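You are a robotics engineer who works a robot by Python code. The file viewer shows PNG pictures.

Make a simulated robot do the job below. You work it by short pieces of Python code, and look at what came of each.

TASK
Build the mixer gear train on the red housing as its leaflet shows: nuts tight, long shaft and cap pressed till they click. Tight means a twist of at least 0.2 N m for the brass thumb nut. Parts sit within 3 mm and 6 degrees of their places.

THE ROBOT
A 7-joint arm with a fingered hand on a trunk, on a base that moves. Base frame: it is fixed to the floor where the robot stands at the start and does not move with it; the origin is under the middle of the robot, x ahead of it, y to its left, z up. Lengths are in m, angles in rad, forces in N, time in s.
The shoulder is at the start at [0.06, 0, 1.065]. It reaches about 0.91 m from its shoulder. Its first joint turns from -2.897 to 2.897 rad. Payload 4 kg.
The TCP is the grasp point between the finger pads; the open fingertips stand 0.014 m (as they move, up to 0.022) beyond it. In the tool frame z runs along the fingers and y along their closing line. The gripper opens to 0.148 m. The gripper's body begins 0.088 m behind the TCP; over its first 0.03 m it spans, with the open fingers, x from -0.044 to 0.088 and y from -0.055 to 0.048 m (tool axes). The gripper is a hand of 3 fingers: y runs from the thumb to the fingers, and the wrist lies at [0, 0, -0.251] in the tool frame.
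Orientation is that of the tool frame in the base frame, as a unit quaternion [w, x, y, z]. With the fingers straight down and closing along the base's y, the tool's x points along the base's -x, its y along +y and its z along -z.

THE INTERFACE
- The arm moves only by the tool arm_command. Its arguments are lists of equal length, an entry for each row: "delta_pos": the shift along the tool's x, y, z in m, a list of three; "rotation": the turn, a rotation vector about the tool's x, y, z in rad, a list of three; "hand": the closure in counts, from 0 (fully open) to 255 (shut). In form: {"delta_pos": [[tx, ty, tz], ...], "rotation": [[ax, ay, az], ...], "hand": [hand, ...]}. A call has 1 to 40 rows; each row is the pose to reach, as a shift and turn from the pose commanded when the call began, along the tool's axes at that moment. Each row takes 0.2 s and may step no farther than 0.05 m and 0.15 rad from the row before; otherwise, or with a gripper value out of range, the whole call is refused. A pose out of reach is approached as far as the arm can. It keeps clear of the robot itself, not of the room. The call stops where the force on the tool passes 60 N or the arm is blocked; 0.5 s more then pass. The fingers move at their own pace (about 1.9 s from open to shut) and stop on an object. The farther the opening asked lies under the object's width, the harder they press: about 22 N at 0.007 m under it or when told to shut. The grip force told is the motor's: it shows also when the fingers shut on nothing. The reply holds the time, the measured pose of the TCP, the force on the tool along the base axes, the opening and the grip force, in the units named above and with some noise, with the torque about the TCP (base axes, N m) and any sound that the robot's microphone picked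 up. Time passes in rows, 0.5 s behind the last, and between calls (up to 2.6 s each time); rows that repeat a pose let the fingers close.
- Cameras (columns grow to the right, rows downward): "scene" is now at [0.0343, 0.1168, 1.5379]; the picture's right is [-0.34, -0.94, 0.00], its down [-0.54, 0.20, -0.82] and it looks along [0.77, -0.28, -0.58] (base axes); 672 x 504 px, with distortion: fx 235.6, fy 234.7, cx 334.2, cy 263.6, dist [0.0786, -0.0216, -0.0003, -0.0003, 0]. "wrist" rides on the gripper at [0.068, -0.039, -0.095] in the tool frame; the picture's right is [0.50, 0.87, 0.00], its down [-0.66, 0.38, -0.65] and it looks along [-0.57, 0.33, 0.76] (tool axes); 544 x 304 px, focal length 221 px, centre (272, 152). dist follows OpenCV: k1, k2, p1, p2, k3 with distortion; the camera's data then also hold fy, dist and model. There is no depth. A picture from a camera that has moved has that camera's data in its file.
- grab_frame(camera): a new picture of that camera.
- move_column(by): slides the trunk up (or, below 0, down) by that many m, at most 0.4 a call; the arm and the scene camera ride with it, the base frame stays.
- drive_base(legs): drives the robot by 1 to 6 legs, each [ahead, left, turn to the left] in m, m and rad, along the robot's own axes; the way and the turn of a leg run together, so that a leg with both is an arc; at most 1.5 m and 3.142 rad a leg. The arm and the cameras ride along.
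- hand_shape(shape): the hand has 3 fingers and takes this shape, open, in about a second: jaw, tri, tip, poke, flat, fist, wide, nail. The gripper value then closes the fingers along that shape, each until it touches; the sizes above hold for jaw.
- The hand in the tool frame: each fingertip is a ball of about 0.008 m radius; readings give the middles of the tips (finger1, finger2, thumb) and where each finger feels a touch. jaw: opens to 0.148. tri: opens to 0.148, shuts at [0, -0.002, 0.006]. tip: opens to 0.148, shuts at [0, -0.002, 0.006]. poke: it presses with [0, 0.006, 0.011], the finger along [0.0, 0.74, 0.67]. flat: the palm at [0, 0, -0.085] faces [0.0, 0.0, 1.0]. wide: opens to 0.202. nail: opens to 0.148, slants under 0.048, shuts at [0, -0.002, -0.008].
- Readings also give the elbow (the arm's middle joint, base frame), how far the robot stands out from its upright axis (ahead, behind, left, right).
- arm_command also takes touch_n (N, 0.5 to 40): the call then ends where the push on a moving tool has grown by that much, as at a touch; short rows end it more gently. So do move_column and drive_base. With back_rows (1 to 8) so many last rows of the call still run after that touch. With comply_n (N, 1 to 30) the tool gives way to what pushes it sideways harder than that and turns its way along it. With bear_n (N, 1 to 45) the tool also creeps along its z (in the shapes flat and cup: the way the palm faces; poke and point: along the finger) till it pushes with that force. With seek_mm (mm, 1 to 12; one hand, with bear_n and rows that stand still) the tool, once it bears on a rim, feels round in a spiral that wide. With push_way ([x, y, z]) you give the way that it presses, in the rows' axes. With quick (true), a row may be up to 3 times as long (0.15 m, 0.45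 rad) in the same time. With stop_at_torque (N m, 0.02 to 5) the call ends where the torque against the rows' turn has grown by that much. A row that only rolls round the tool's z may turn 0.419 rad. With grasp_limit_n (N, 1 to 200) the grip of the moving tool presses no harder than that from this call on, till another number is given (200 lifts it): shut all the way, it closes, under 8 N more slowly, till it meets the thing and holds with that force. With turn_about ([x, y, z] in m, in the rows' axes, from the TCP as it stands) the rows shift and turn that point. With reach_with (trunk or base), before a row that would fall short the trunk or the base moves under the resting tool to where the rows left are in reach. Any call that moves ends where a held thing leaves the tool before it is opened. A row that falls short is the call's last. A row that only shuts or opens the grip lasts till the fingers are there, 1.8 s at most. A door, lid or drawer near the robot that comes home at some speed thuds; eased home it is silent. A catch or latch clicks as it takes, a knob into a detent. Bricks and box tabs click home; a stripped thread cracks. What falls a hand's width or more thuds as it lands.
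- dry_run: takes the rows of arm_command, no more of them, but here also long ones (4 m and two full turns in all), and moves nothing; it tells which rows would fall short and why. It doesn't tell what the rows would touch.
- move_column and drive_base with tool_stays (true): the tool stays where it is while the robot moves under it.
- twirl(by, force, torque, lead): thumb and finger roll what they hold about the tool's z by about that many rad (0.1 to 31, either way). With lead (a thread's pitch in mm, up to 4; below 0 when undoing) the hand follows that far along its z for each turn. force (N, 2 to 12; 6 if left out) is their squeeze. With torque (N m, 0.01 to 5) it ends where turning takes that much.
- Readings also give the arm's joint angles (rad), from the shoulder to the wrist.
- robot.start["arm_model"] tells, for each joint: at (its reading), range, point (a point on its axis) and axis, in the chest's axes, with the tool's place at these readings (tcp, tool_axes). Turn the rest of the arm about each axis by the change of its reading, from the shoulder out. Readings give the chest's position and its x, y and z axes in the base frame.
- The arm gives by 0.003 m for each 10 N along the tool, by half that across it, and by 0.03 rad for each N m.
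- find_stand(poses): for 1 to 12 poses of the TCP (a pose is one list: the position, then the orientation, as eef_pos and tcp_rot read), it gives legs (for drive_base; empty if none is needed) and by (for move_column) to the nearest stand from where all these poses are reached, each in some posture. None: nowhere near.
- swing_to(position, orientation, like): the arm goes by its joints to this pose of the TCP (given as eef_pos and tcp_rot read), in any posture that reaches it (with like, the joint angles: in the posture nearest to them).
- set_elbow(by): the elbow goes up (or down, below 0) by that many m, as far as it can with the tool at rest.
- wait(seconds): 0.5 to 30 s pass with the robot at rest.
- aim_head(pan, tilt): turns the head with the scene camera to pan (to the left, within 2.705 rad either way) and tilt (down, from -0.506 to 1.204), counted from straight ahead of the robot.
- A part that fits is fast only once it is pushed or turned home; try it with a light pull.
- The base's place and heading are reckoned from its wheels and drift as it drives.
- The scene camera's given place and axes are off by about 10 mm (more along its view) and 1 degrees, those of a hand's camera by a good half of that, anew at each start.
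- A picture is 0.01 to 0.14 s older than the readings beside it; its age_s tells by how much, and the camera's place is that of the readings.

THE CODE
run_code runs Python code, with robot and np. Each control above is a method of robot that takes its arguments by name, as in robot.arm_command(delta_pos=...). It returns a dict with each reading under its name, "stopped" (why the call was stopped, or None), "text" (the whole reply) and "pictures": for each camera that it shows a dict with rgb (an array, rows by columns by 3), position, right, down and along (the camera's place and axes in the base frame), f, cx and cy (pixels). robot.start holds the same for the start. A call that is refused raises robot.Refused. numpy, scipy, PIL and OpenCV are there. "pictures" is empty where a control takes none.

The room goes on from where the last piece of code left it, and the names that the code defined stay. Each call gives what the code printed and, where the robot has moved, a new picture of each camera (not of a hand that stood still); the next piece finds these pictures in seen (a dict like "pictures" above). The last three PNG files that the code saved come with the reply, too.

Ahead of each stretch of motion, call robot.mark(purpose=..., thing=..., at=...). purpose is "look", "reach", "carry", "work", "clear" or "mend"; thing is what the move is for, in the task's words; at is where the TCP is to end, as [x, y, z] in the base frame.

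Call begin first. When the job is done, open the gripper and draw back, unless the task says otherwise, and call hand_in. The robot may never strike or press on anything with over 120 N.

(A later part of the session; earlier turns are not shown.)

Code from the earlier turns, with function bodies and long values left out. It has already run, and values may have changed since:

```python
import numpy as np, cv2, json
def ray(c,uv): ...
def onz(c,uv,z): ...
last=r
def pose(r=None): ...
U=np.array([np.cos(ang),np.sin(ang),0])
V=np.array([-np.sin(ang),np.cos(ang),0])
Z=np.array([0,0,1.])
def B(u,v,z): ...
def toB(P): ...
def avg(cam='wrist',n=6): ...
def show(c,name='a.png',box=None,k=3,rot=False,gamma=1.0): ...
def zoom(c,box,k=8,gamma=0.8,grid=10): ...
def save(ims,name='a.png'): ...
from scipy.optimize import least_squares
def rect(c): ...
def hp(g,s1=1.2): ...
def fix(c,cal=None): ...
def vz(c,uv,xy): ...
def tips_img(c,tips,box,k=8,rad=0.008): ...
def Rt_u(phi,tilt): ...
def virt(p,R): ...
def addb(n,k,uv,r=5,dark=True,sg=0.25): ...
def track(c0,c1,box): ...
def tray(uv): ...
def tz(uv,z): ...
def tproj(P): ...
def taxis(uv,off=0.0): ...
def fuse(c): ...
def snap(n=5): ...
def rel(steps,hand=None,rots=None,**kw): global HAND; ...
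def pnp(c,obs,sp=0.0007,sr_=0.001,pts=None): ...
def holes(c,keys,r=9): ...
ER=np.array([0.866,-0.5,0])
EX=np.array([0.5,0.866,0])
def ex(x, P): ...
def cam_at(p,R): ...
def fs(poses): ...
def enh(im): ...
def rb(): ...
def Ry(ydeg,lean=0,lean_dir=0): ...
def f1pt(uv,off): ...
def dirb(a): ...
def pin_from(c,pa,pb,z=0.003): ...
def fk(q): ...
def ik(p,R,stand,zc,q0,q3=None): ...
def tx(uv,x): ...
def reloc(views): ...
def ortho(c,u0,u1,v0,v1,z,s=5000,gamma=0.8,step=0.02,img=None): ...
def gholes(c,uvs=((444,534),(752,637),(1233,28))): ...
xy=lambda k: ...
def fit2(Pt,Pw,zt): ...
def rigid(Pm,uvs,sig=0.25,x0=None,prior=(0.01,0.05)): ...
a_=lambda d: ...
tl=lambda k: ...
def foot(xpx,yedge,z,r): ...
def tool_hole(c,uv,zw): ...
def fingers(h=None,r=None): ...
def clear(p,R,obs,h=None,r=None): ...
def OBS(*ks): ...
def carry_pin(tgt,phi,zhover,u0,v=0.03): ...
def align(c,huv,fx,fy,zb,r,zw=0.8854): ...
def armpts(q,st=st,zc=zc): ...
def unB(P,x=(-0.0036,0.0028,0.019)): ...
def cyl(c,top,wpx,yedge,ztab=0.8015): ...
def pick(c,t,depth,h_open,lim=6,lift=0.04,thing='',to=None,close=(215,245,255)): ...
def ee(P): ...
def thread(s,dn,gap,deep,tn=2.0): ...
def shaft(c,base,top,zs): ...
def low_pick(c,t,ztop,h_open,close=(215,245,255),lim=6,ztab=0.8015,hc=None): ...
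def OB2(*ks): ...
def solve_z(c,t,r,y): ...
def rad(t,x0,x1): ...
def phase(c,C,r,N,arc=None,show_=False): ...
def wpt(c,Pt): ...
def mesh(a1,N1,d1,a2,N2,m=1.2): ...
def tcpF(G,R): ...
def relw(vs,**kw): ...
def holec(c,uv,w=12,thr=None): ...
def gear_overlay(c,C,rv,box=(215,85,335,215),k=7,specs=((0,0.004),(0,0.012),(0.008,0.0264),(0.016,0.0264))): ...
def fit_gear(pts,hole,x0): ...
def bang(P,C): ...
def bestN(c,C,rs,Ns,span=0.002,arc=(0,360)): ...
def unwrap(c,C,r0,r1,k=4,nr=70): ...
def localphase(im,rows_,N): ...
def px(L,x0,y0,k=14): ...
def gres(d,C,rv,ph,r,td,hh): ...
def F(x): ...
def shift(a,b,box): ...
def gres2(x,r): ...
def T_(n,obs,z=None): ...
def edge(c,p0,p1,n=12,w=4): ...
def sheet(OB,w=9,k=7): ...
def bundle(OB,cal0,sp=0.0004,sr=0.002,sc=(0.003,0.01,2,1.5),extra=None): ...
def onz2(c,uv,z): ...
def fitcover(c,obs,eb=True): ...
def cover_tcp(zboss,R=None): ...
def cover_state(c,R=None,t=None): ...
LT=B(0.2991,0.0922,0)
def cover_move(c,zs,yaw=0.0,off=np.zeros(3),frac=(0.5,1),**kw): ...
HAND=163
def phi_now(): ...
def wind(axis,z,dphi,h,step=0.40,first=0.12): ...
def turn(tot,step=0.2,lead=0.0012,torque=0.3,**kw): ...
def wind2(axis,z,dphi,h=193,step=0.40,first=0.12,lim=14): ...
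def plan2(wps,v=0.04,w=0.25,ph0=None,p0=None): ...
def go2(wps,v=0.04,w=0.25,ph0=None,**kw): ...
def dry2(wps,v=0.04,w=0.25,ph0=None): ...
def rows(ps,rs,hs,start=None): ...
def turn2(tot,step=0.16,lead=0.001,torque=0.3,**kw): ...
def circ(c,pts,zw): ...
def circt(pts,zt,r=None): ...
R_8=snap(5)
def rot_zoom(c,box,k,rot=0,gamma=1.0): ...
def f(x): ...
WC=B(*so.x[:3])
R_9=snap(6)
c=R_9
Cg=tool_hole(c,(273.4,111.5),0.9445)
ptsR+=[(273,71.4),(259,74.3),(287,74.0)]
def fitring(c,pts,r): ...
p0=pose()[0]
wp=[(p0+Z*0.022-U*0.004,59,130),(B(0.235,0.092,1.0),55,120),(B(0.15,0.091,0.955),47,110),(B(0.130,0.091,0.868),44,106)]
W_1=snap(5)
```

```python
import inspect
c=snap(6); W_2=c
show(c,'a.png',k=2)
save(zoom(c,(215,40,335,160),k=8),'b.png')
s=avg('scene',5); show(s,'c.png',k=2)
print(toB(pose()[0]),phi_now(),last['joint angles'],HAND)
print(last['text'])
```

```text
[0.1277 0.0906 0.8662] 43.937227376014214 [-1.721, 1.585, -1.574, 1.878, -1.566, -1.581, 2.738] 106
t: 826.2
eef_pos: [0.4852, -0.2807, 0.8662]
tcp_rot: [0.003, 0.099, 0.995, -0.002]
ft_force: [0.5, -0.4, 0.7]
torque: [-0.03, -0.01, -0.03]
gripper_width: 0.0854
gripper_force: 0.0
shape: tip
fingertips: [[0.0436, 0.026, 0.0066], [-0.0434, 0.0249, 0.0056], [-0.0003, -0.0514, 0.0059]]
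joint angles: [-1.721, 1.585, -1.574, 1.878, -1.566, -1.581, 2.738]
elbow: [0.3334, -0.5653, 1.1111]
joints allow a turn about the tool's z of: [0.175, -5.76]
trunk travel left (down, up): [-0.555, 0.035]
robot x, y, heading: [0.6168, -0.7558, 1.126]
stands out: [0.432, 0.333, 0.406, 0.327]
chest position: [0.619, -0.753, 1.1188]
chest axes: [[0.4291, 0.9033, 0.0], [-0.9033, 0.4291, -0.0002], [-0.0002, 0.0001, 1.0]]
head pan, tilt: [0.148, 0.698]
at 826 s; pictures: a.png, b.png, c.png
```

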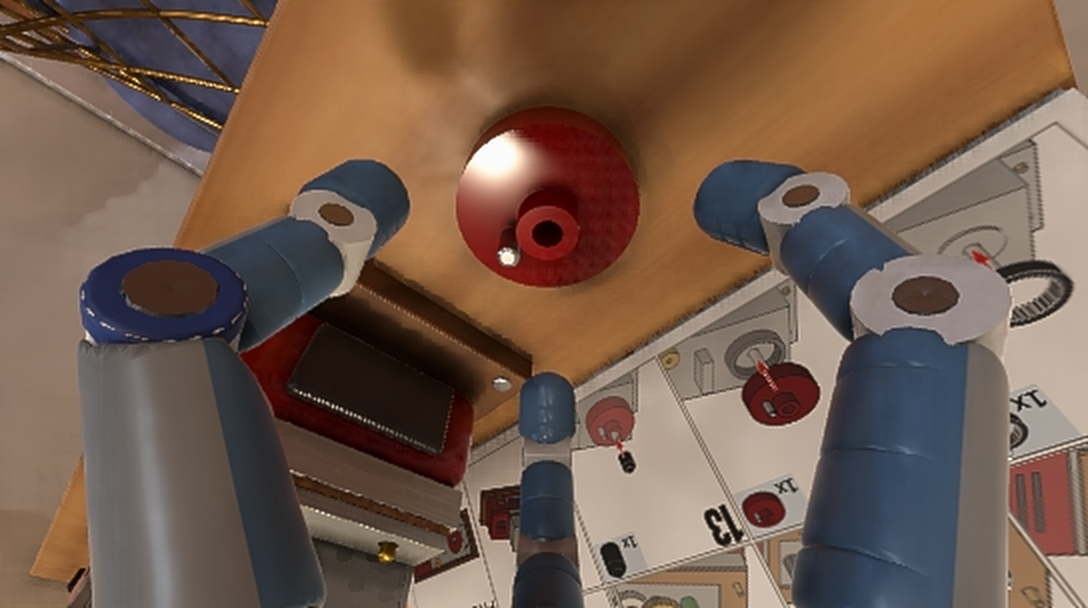

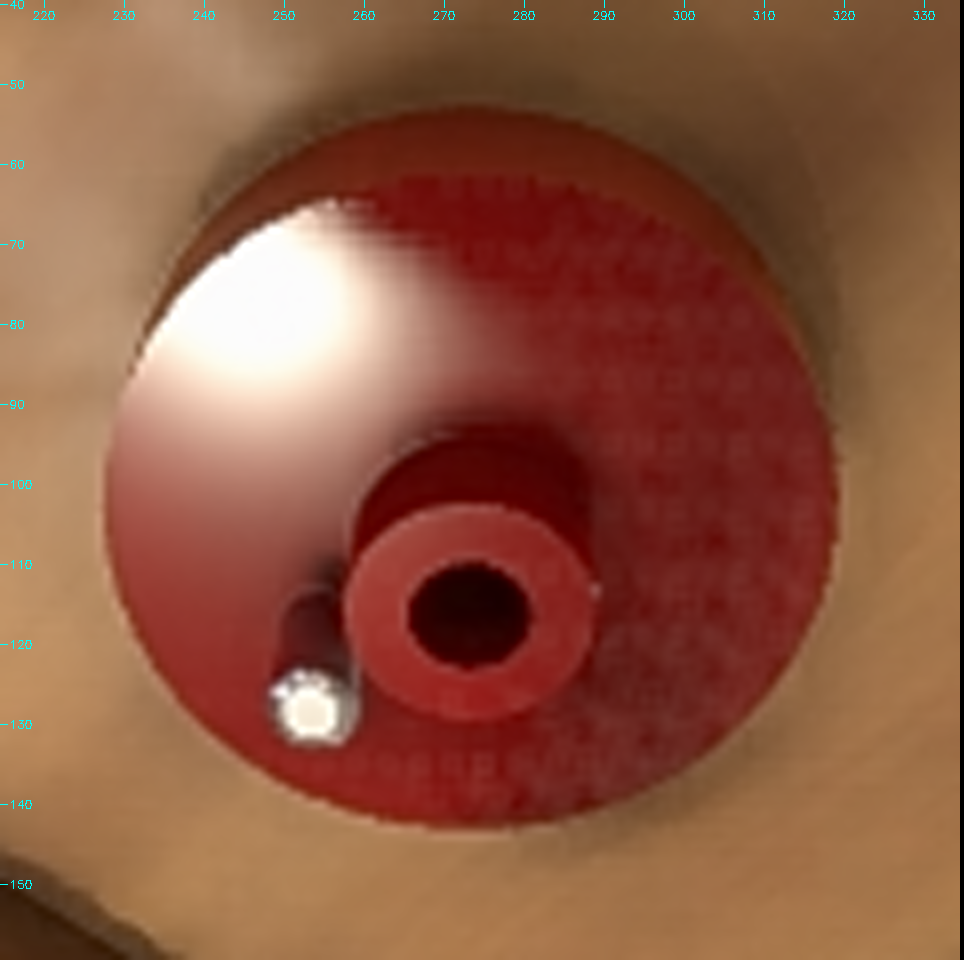

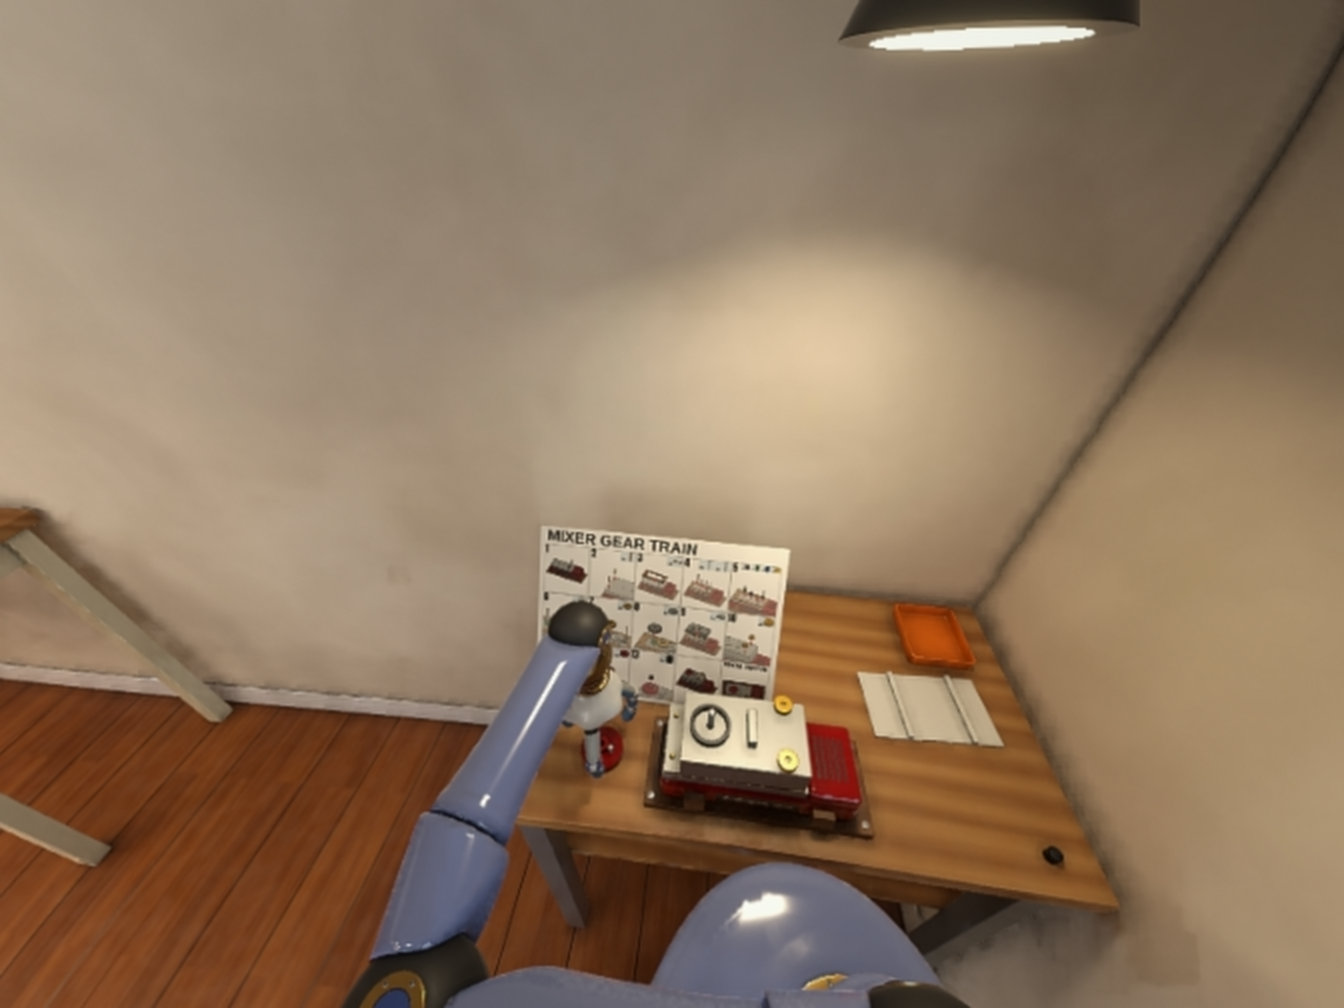

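```python
def redge(c,cen,ab,angs,w=3):
    g=c['rgb'].astype(np.float32);out=[]
    for a in np.radians(angs):
        q=np.array(cen)+np.array([ab[0]*np.cos(a),ab[1]*np.sin(a)]);nn=np.array([np.cos(a)/ab[0],np.sin(a)/ab[1]]);nn/=np.linalg.norm(nn);d=np.array([-nn[1],nn[0]])
        s=np.arange(-w,w+.01,0.25);t=np.arange(-1,1.1,1)
        Q=(q+s[None,:,None]*nn+t[:,None,None]*d).astype(np.float32)
        pr=cv2.remap(g,Q[...,0],Q[...,1],cv2.INTER_CUBIC).mean(0);gr=np.linalg.norm(np.gradient(pr,axis=0),axis=1)
        i=gr.argmax();m=(abs(s-s[i])<=1.0);out.append(q+nn*(s[m]@gr[m]**2)/(gr[m]**2).sum())
    return np.array(out)
top=redge(c,(273.4,102.2),(46,41),list(range(0,181,10))+[265,275,285,295,305],2.5)
bot=redge(c,(273.4,94),(43.5,41.3),range(235,310,8),2.5)
hub=redge(c,(273.2,116),(15.7,13.6),list(range(0,120,15))+list(range(210,345,15)),2)
bore=redge(c,(273.1,116.3),(7.7,6.7),range(0,360,20),2)
cf=fix(c)
def res(x):
    cu,cv,R,zt,zh,rh,rb=x
    f=lambda pts,z,r:[np.linalg.norm(toB(onz(cf,p,z))[:2]-[cu,cv])-r for p in pts]
    return np.r_[f(top,zt,R),f(bot,0.8005,R),f(hub,zh,rh),f(bore,zh,rb)]*1e3
so=least_squares(res,[.13,.091,.034,.812,.827,.01,.005]);print(np.round(so.x,4),np.round(so.fun,1))
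wc=so.x[:2]
for z in(0.825,0.828,0.831,0.834):
    p=toB(onz(cf,(253.4,128.2),z))[:2]-wc;print(z,np.linalg.norm(p),np.degrees(np.arctan2(p[1],p[0])))
p=toB(onz(cf,(254.6,117.5),so.x[3]))[:2]-wc;print('foot',np.linalg.norm(p),np.degrees(np.arctan2(p[1],p[0])))
im=zoom(c,(215,40,335,160),k=8)
for P in np.vstack([top,bot,hub,bore]): cv2.circle(im,(int((P[0]-215+.5)*8),int((P[1]-40+.5)*8)),2,(0,255,0),-1)
save(im,'b.png')
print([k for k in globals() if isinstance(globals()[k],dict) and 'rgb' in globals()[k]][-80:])
```

```text
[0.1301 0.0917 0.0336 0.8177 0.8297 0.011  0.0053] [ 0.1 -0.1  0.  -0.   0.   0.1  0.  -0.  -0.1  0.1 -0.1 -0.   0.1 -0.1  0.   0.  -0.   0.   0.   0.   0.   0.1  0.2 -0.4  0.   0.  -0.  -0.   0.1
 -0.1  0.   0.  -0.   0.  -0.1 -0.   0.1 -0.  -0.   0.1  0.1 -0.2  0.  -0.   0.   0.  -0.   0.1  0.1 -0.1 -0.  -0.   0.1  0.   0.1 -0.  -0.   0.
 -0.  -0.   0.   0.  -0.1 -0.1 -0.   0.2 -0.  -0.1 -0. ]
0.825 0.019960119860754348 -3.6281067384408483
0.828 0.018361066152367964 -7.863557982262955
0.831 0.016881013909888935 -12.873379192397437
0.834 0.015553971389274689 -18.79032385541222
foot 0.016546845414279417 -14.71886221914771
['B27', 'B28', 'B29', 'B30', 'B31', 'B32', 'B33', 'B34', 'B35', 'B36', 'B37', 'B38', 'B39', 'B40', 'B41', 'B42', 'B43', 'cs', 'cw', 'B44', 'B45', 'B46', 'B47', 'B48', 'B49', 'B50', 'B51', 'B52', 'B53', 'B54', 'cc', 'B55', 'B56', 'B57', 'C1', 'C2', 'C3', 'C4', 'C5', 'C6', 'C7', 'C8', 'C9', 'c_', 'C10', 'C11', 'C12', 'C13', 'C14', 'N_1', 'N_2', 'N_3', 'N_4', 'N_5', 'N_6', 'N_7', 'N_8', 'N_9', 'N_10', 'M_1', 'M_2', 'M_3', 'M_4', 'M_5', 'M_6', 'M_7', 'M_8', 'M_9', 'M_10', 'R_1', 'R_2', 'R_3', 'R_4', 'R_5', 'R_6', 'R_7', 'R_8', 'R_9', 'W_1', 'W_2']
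at 826 s; pictures: b.png
```

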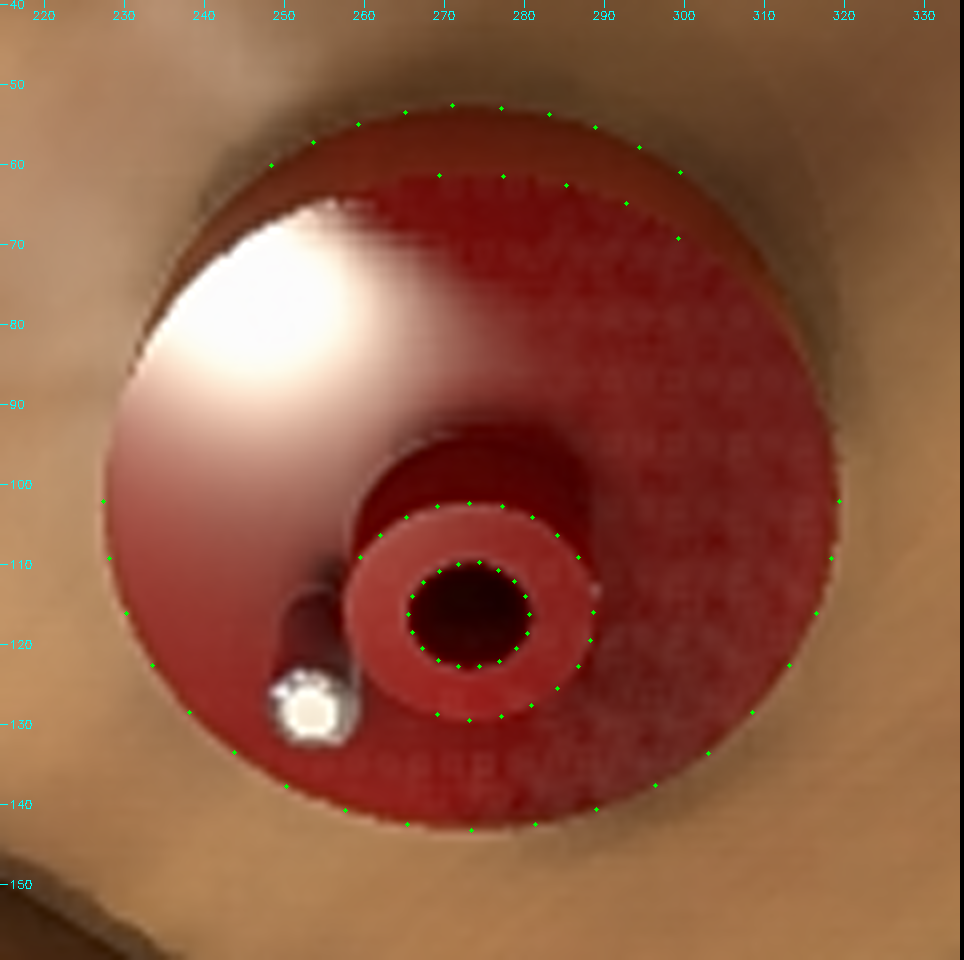

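```python
Pw=B(wc[0],wc[1],0.8175)
robot.mark(purpose='reach',thing='red wheel',at=[float(x) for x in Pw])
go2([(B(wc[0],wc[1],0.838),44,112),(Pw,44,120)],v=0.016,w=0.135)
W_3=snap(4)
print(toB(pose()[0]),last['ft_force'],last['fingertips'])
show(W_3,'a.png',k=2)
```

```text
t 827.8 pos [0.489, -0.281, 0.8177] F [0.3, -0.4, 0.1] T [-0.01, 0.0, 0.01] w 0.0785 gf 0.1 stop None
   | joints allow a turn about the tool's z of: [0.175, -5.76]
[0.1313 0.0919 0.8177] 44.5 [-1.716, 1.66, -1.487, 1.874, -1.459, -1.522, 2.721]
[0.1313 0.0919 0.8177] [0.3, -0.4, 0.1] [[0.0415, 0.023, 0.0062], [-0.0417, 0.0242, 0.0056], [0.0, -0.0469, 0.0067]]
at 828 s; pictures: scene, wrist, a.png
```

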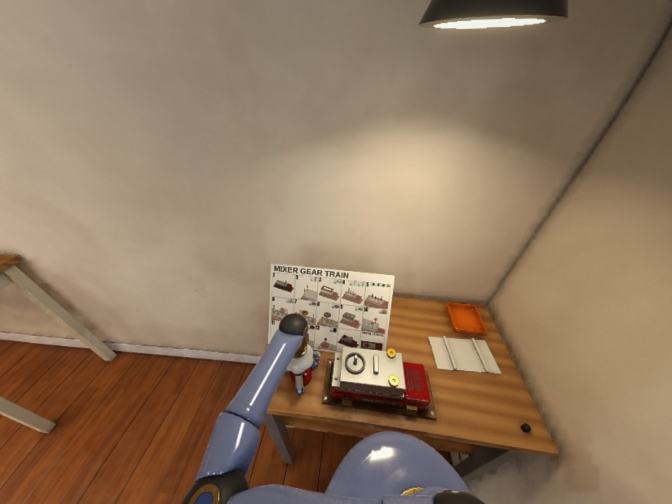

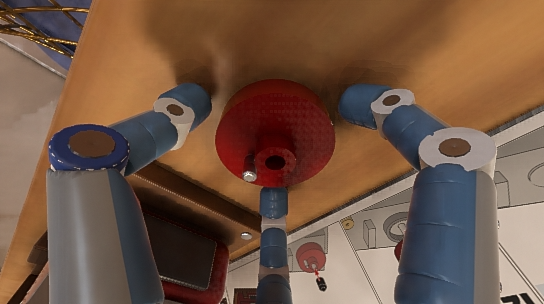

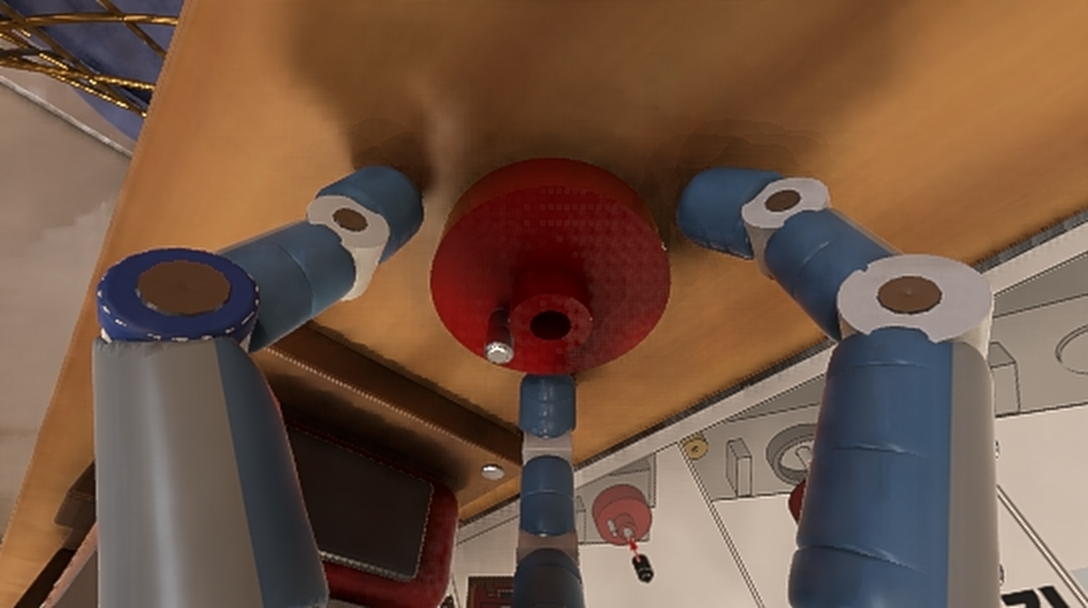

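```python
rel([[0,0,0]],hand=255,grasp_limit_n=10)
W_4=snap(5); print(last['fingertips'])
show(W_4,'a.png',k=2); save(zoom(W_4,(205,70,345,200),k=7),'b.png')
```

```text
t 829.1 pos [0.489, -0.2809, 0.8178] F [-0.3, -0.1, 0.6] T [0.01, 0.0, -0.05] w 0.0621 gf 9.9 stop None
   | mean force: [-0.06, -0.04, -0.09]
   | touch: [[0.0293, 0.017, 0.006], [-0.0296, 0.016, 0.006], [0.0004, -0.0325, 0.0059]]
   | joints allow a turn about the tool's z of: [0.175, -5.76]
[[0.0342, 0.0207, 0.0064], [-0.0336, 0.0204, 0.0062], [-0.0006, -0.038, 0.0065]]
at 829 s; pictures: scene, wrist, a.png, b.png
```

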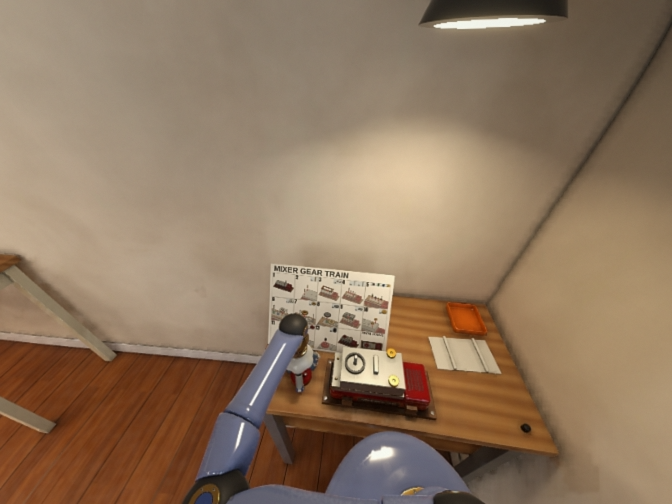

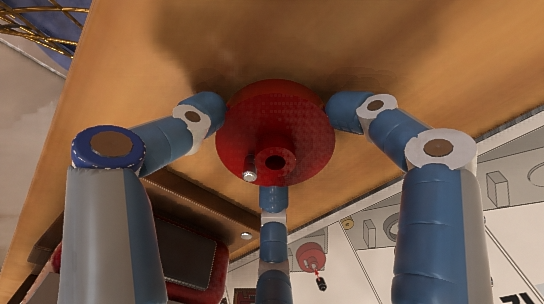

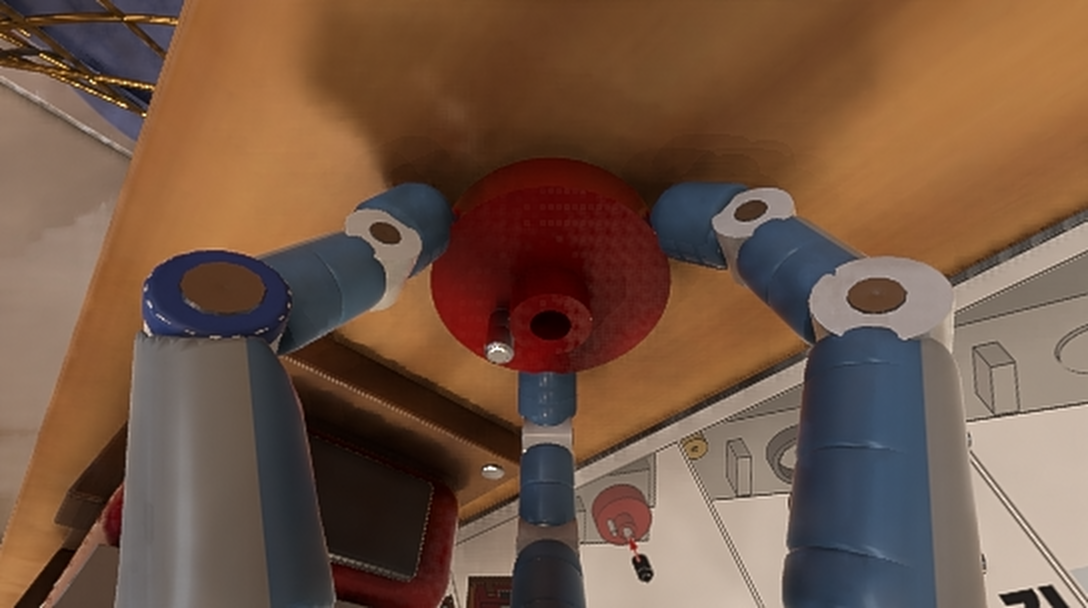

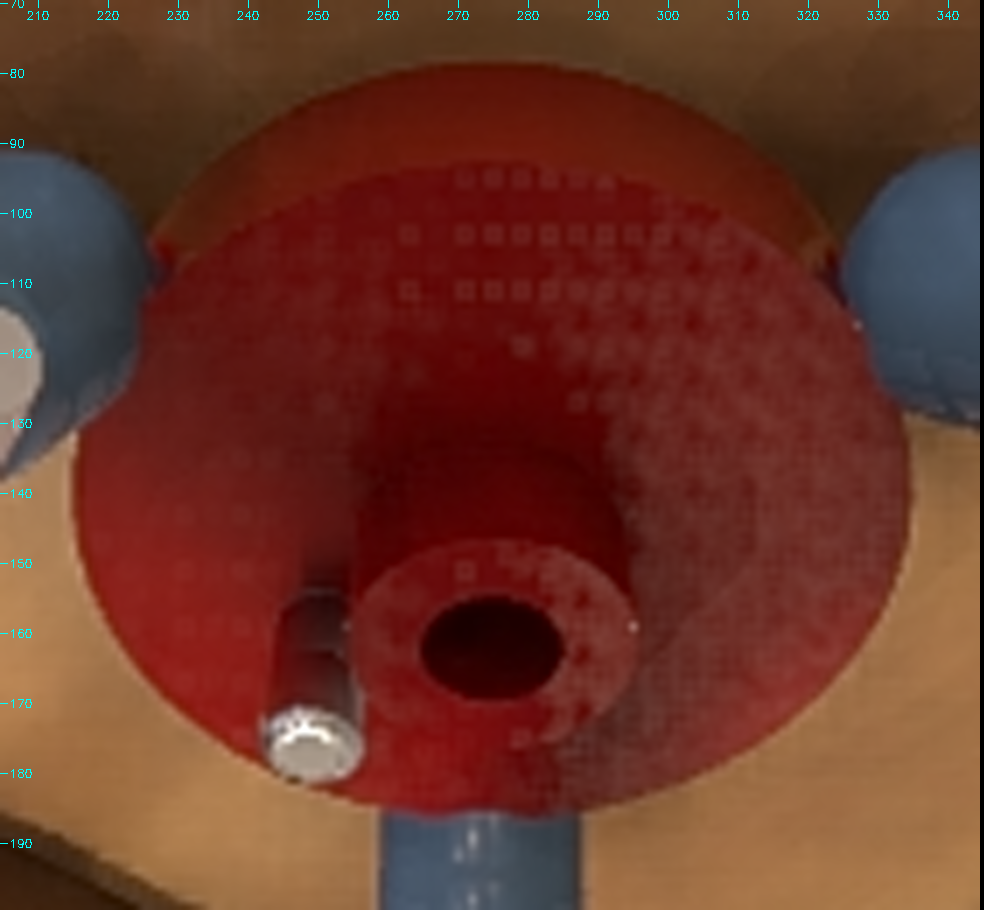

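```python
for n in ['R_6','R_7','R_8','R_9']:
    c_=globals()[n]; print(n,toB(c_['tp']),bang(c_['tp']-c_['tR']@ER,c_['tp']))
show(R_8,'a.png',k=2); show(R_9,'b.png',k=2)
b4=holec(W_4,(275,162),14); b3=holec(W_3,(275,162),14); b2=holec(W_2,(273,116),11); print(b2,b3,b4)
T_('wb',[(W_2,b2[:2]),(W_3,b3[:2])],0.8297)
T_('wpin',[(W_2,(253.4,128.2)),(W_3,(249.3,176.3))],0.8317)
print('bore in tool',ee(tool_hole(W_4,b4[:2],0.8297)))
```

```text
R_6 [0.2977 0.0943 0.9489] 59.703314007313715
R_7 [0.2979 0.0918 0.9486] 59.694783717610996
R_8 [0.298  0.0925 0.9474] 59.68484859714698
R_9 [0.2999 0.0927 0.9771] 59.72582934892015
[273.34 116.45  15.38  13.5 ] [274.73 162.14  20.5   14.88] [274.78 162.09  20.62  14.88]
wb [0.1299 0.0911 0.8306] [0.0004, 0.0004]
    [[0.13, 0.0917], [0.1308, 0.0914]]
wpin [0.1452 0.0868 0.8336] [0.0001, 0.0001]
    [[0.1462, 0.0877], [0.1469, 0.0879]]
bore in tool ER 0.30 EX 0.03 z -11.83
at 829 s; pictures: a.png, b.png
```

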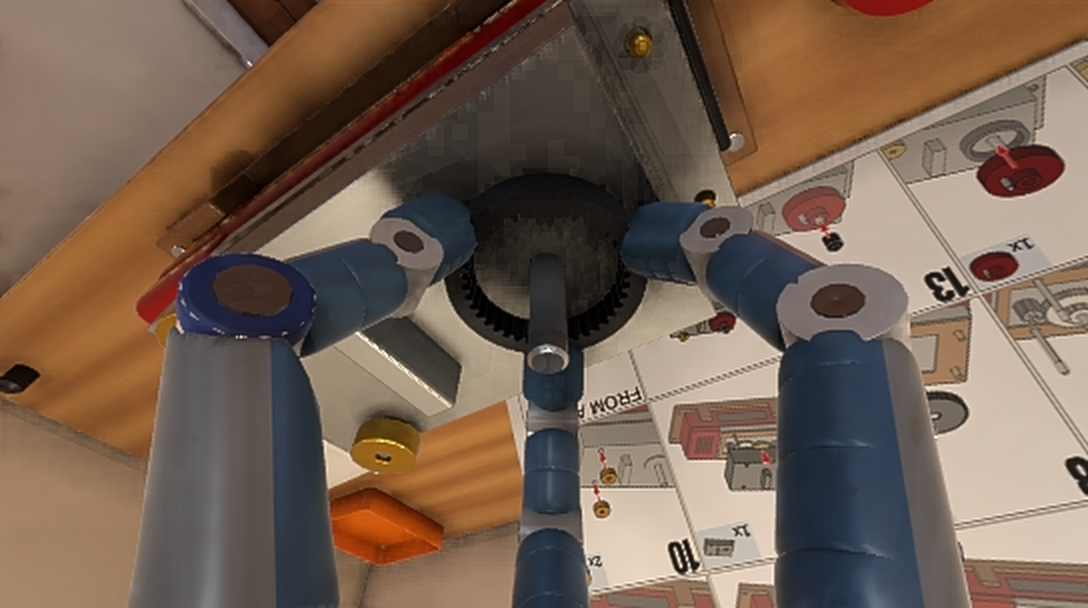

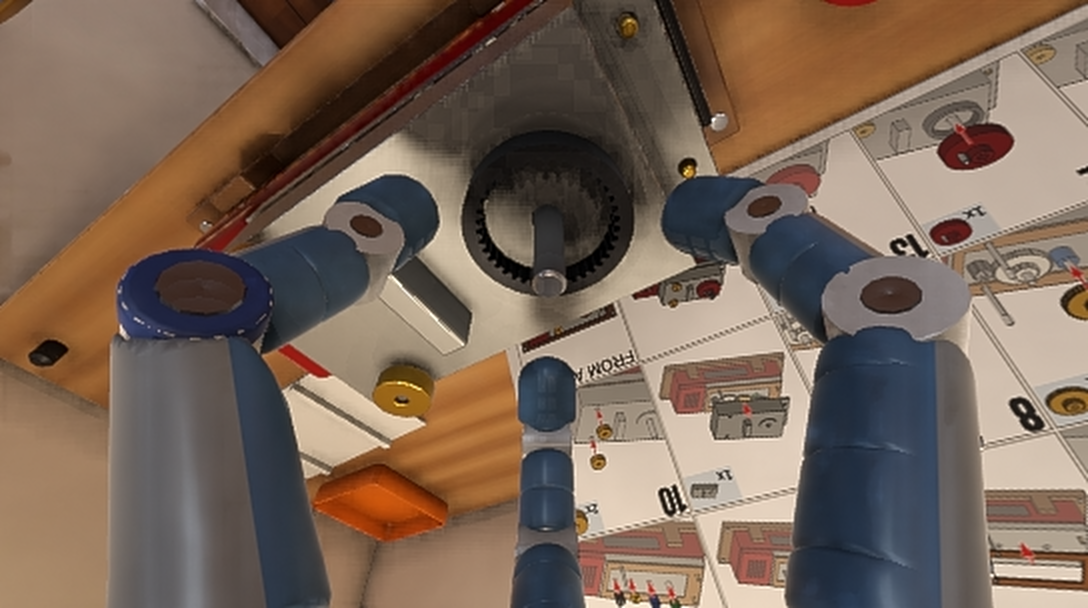

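```python
robot.mark(purpose='carry',thing='red wheel',at=[float(x) for x in LT+Z*0.95])
rel([[0,0,-0.003],[0,0,-0.010],[0,0,-0.020],[0,0,-0.028]])
W_5=snap(5); print(holec(W_5,(275,162),14),last['fingertips'])
print(shift(W_4,W_5,(235,140,310,185)))
show(W_5,'a.png',k=2)
```

```text
t 830.3 pos [0.4872, -0.2813, 0.847] F [-0.5, -0.1, -0.5] T [0.01, -0.02, -0.01] w 0.0621 gf 10.2 stop None
   | touch: [[0.0293, 0.0166, 0.0065], [-0.0297, 0.0151, 0.006], [0.0002, -0.0315, 0.0054]]
   | joints allow a turn about the tool's z of: [0.175, -5.76]
[274.62 162.1   20.75  14.88] [[0.0342, 0.0207, 0.0064], [-0.0336, 0.0204, 0.0062], [-0.0006, -0.038, 0.0065]]
(array([ 0.14, -0.14], dtype=float32), 0.817)
at 830 s; pictures: scene, wrist, a.png
```

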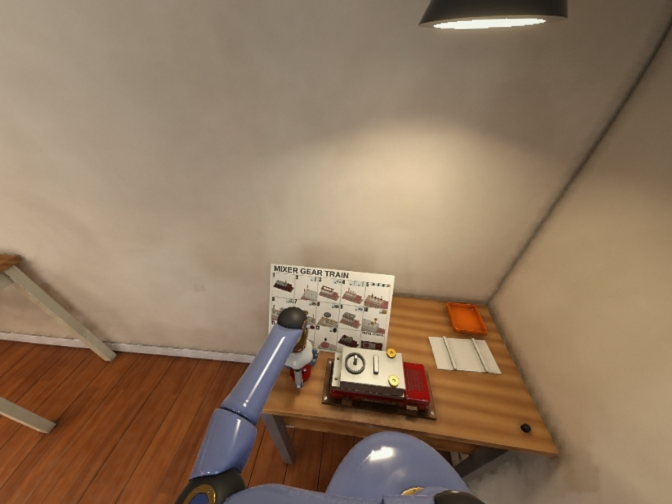

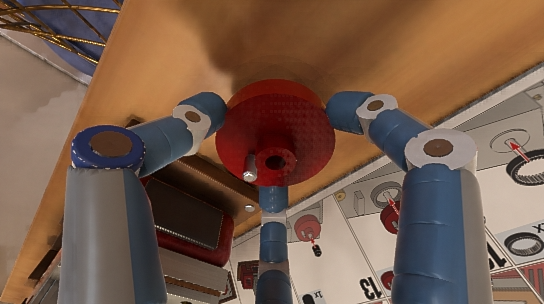

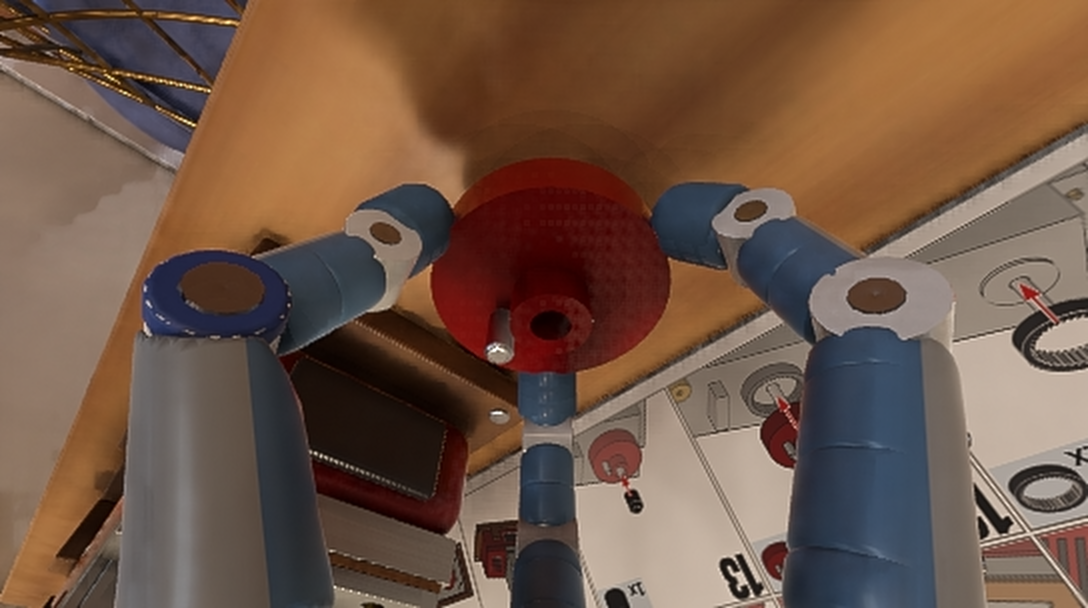

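```python
wps=[(B(0.133,0.092,0.925),48,255),(B(0.175,0.092,0.99),54,255),(B(0.25,0.0922,1.006),60,255),(B(0.2991,0.0922,0.998),61.5,255)]
dry2(wps,v=0.032,w=0.135)
```

```text
10 rows
every row is in reach
fingertips at the last pose, as now bent (base frame): [[0.605, -0.337, 0.992], [0.673, -0.33, 0.992], [0.645, -0.391, 0.991]]
at 830 s; pictures: scene, wrist
```

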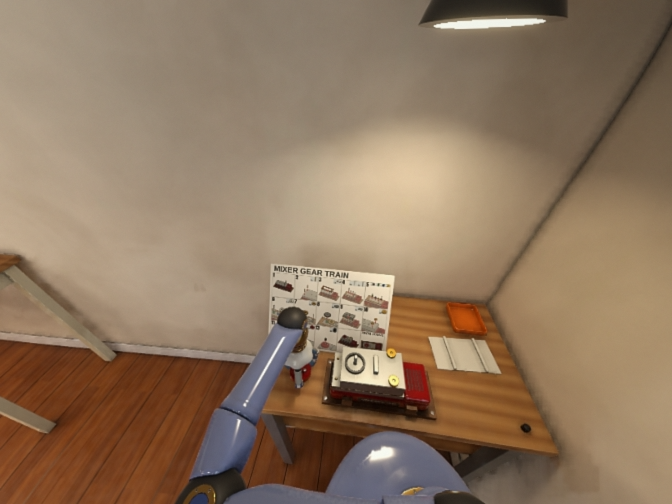

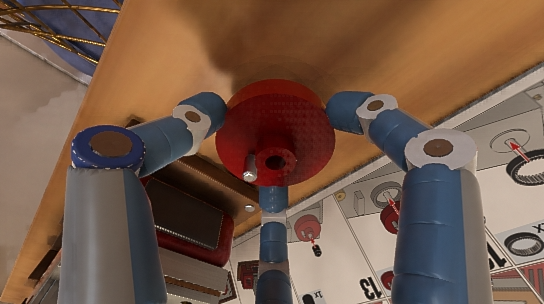

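```python
go2(wps,v=0.028,w=0.135)
W_6=snap(6); print(holec(W_6,(275,162),14))
show(W_6,'a.png',k=2); save([zoom(W_6,(220,0,360,110),k=6,gamma=0.6),zoom(R_9,(220,0,360,110),k=6,gamma=0.6)],'b.png')
```

```text
t 833.2 pos [0.6402, -0.3535, 0.9979] F [0.5, 0.8, -0.9] T [0.01, -0.02, 0.01] w 0.0621 gf 9.7 stop None
   | touch: [[0.0291, 0.0172, 0.0048], [-0.0307, 0.0158, 0.0061], [0.0002, -0.033, 0.0053]]
   | joints allow a turn about the tool's z of: [1.047, -5.76]
[0.299  0.091  0.9979] 61.1 [-1.588, 1.253, -1.817, 2.189, -1.965, -1.576, 1.953]
[274.28 162.6   20.25  14.88]
at 833 s; pictures: scene, wrist, a.png, b.png
```

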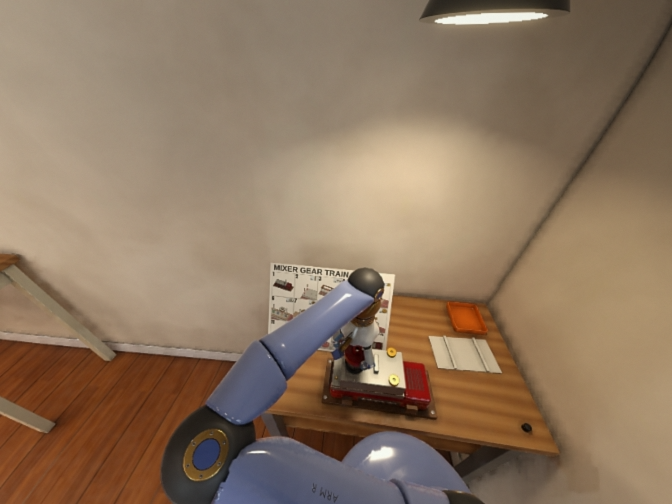

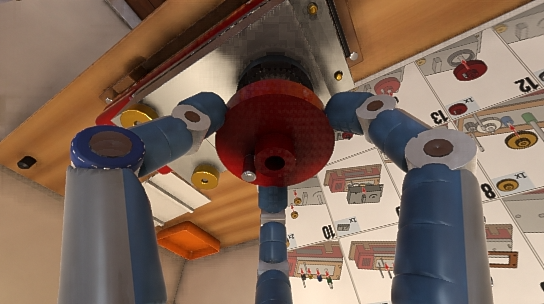

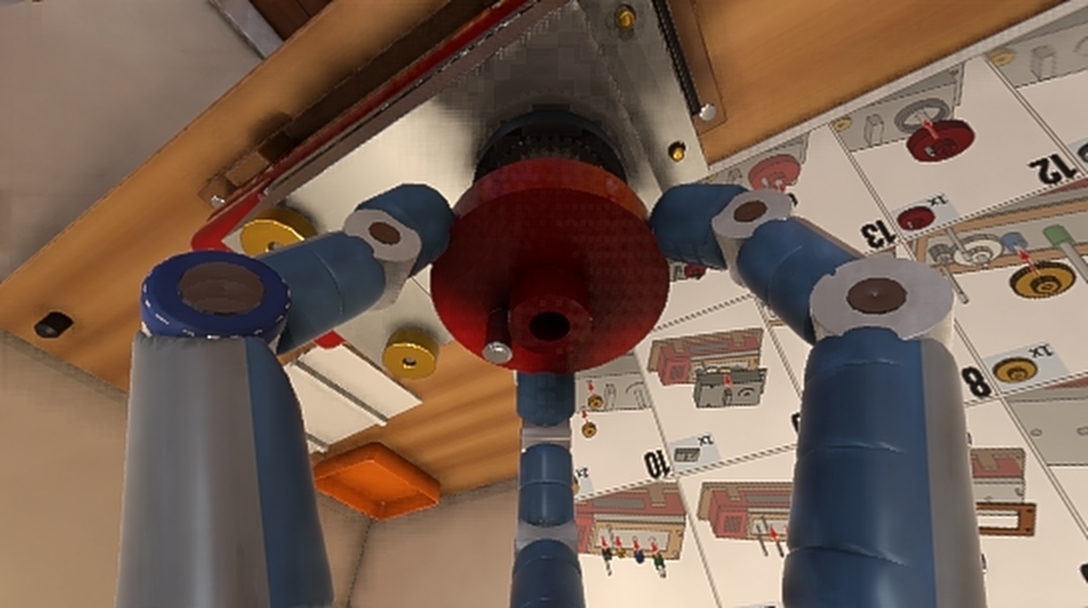

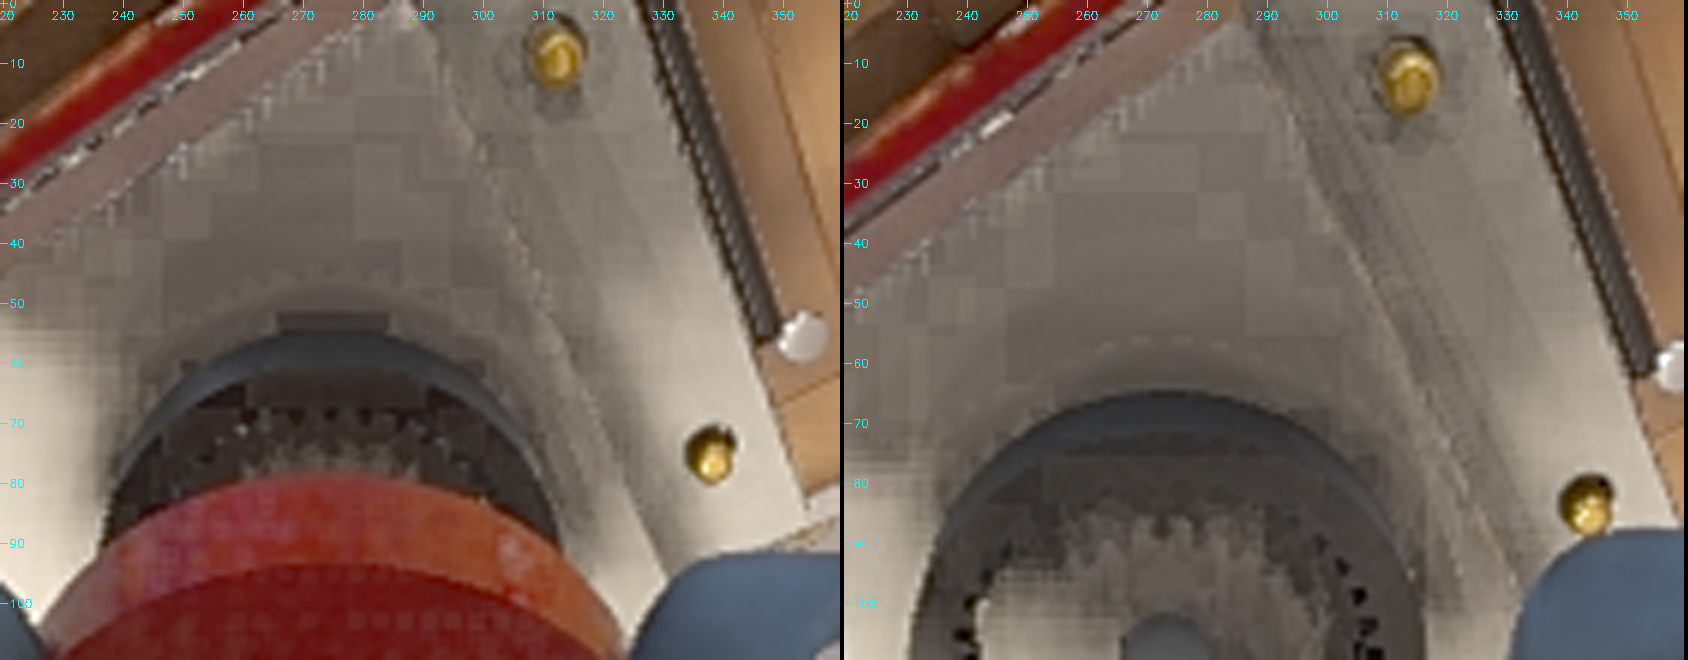

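```python
def gold(c,uv,w=8):
    x,y=int(uv[0]),int(uv[1]);y0=max(0,y-w);g=c['rgb'][y0:y+w+1,x-w:x+w+1].astype(float)
    s=(g[...,0]+g[...,1])/2-g[...,2];s=s/(g.sum(2)/3+20);m=s>0.55*s.max();ys,xs=np.nonzero(m);return np.array([x-w+xs.mean(),y0+ys.mean()])
def fitr(c,pts,z,r):
    P=np.array([toB(onz(fix(c),p,z))[:2] for p in pts]);so=least_squares(lambda x:np.linalg.norm(P-x,axis=1)-r,[.299,.092]);return np.round(so.x,4),np.round(so.fun*1e3,1)
for n,c_,d1,d2,nut,cen,ab in [('R9',R_9,(313.5,12.5),(343.3,83.5),(201.3,200),(273.7,103),(41,38.5)),('W6',W_6,(312.3,9),(338,75.5),(204.5,181),(273.8,88),(36.5,33.7))]:
    print(n,[np.round(toB(onz(fix(c_),gold(c_,d),0.905))[:2],4) for d in(d1,d2)],np.round(toB(onz(fix(c_),holec(c_,nut,5)[:2],0.947))[:2],4))
    e=redge(c_,cen,ab,range(222,322,7),2.5);print(fitr(c_,e,0.9315,0.0287))
save([zoom(R_9,(255,125,295,160),k=14),zoom(R_8,(255,160,295,195),k=14)],'a.png')
bW=holec(W_6,(275,162),14); print('bore',ee(tz(bW[:2],-0.0122)))
et=redge(W_6,(274.8,139.5),(60,46.5),list(range(-5,70,10))+list(range(115,190,10)),2.5); eb=redge(W_6,(274.8,125),(55,46.5),range(235,310,8),2.5)
for nm,p_,z_ in(('top',et,0.0),('bot',eb,0.0172)):
    P=np.array([tz(uv,z_) for uv in p_]);so=least_squares(lambda x:np.linalg.norm(P[:,:2]-x,axis=1)-0.0336,[0,0]);print(nm,ee(np.r_[so.x,z_]),np.round(so.fun*1e3,1))
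print('LT in tool',ee((LT+Z*0.9722-W_6['tp'])@W_6['tR']), 'tool z',W_6['tR'][:,2])
```

```text
R9 [array([0.2504, 0.0578]), array([0.2482, 0.1148])] [0.4032 0.1359]
(array([0.2991, 0.0904]), array([ 0.1, -0. ,  0. ,  0.1, -0. , -0.1, -0. , -0.1, -0. , -0.1, -0.1,  0. ,  0.1,  0.1,  0.1]))
W6 [array([0.2493, 0.0574]), array([0.2474, 0.1145])] [0.4013 0.135 ]
(array([0.2979, 0.0897]), array([ 0. ,  0. , -0. , -0.1, -0.2, -0.2, -0.2,  1.2, -0.3, -0.2, -0.2, -0.1,  0.2, -0. ,  0. ]))
bore ER 0.28 EX -0.24 z -12.20
top ER -0.30 EX -0.14 z 0.00 [ 0.3  0.2  0.1 -0.   0.   0.   0.   0.   0.   0.1  0.1 -0.   0.   0.1  0.1  0.2]
bot ER 0.27 EX -0.08 z 17.20 [-0.  -0.1 -0.1 -0.1 -0.1  0.9 -0.2 -0.1  0.  -0.2]
LT in tool ER -0.59 EX 0.48 z 25.81 tool z [ 0.0016  0.0075 -1.    ]
at 833 s; pictures: a.png
```

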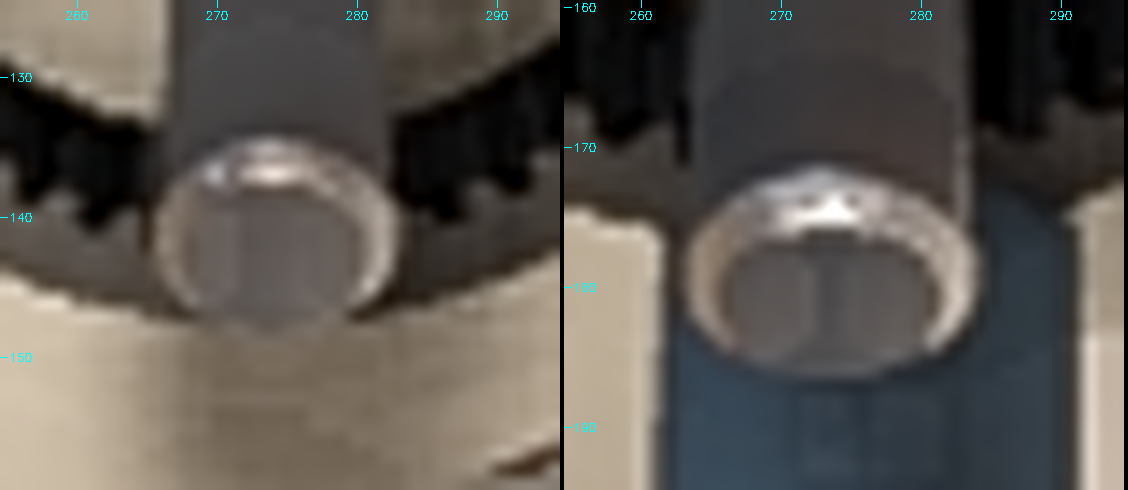

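```python
T_('st',[(R_9,(273.9,143.0)),(R_8,(273.9,181.1))],0.9722)
S9=onz(fix(R_9),(273.9,143.0),0.9722); S6=S9+U*-0.0011+V*-0.0006
print(toB(S9),ee((S9-R_9['tp'])@R_9['tR']),'| now',toB(S6),ee((S6-W_6['tp'])@W_6['tR']))
print(R_9['tR'][:,2],R_8['tR'][:,2])
```

```text
st [0.3011 0.0956 0.9686] [0.0006, 0.0006]
    [[0.3003, 0.0927], [0.2986, 0.0923]]
[0.3003 0.0927 0.9722] ER -0.21 EX -0.35 z 4.90 | now [0.2992 0.0921 0.9722] ER -0.58 EX 0.38 z 25.81
[-0.0043 -0.0001 -1.    ] [-0.0048 -0.0012 -1.    ]
at 833 s; pictures: none, as the robot has not moved
```

```python
s_=ER*-0.0008+EX*0.0005; dn=W_6['tR'].T@(-Z)
st=[s_*0.7+dn*0.003,s_+dn*0.007]+[s_+dn*d for d in (0.009,0.0115,0.015,0.019,0.022,0.025,0.029,0.033)]
z0=pose()[0][2]; rel(st,touch_n=2.0); print(z0-pose()[0][2],toB(pose()[0]))
W_7=snap(5); print(holec(W_7,(275,162),14))
show(W_7,'a.png',k=2); save(zoom(W_7,(205,60,345,200),k=7,gamma=0.6),'b.png')
```

```text
t 835.3 pos [0.6414, -0.3525, 0.9781] F [-1.4, -0.1, -0.6] T [0.02, 0.05, 0.03] w 0.0626 gf 9.4 stop stopped in row 8: the force on the tool changed by as much as was asked; the commanded pose now lies on the row's line, as far along as the tool got
   | touch: [[0.0289, 0.0161, 0.0045], [-0.0289, 0.0156, 0.0057], [0.0008, -0.0322, 0.0049]]
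   | joints allow a turn about the tool's z of: [1.047, -5.76]
   | stopped in row 8: the force on the tool changed by as much as was asked; the commanded pose now lies on the row's line, as far along as the tool got
0.01980000000000004 [0.2996 0.0924 0.9781]
[274.49 162.22  19.88  14.88]
at 835 s; pictures: scene, wrist, a.png, b.png
```

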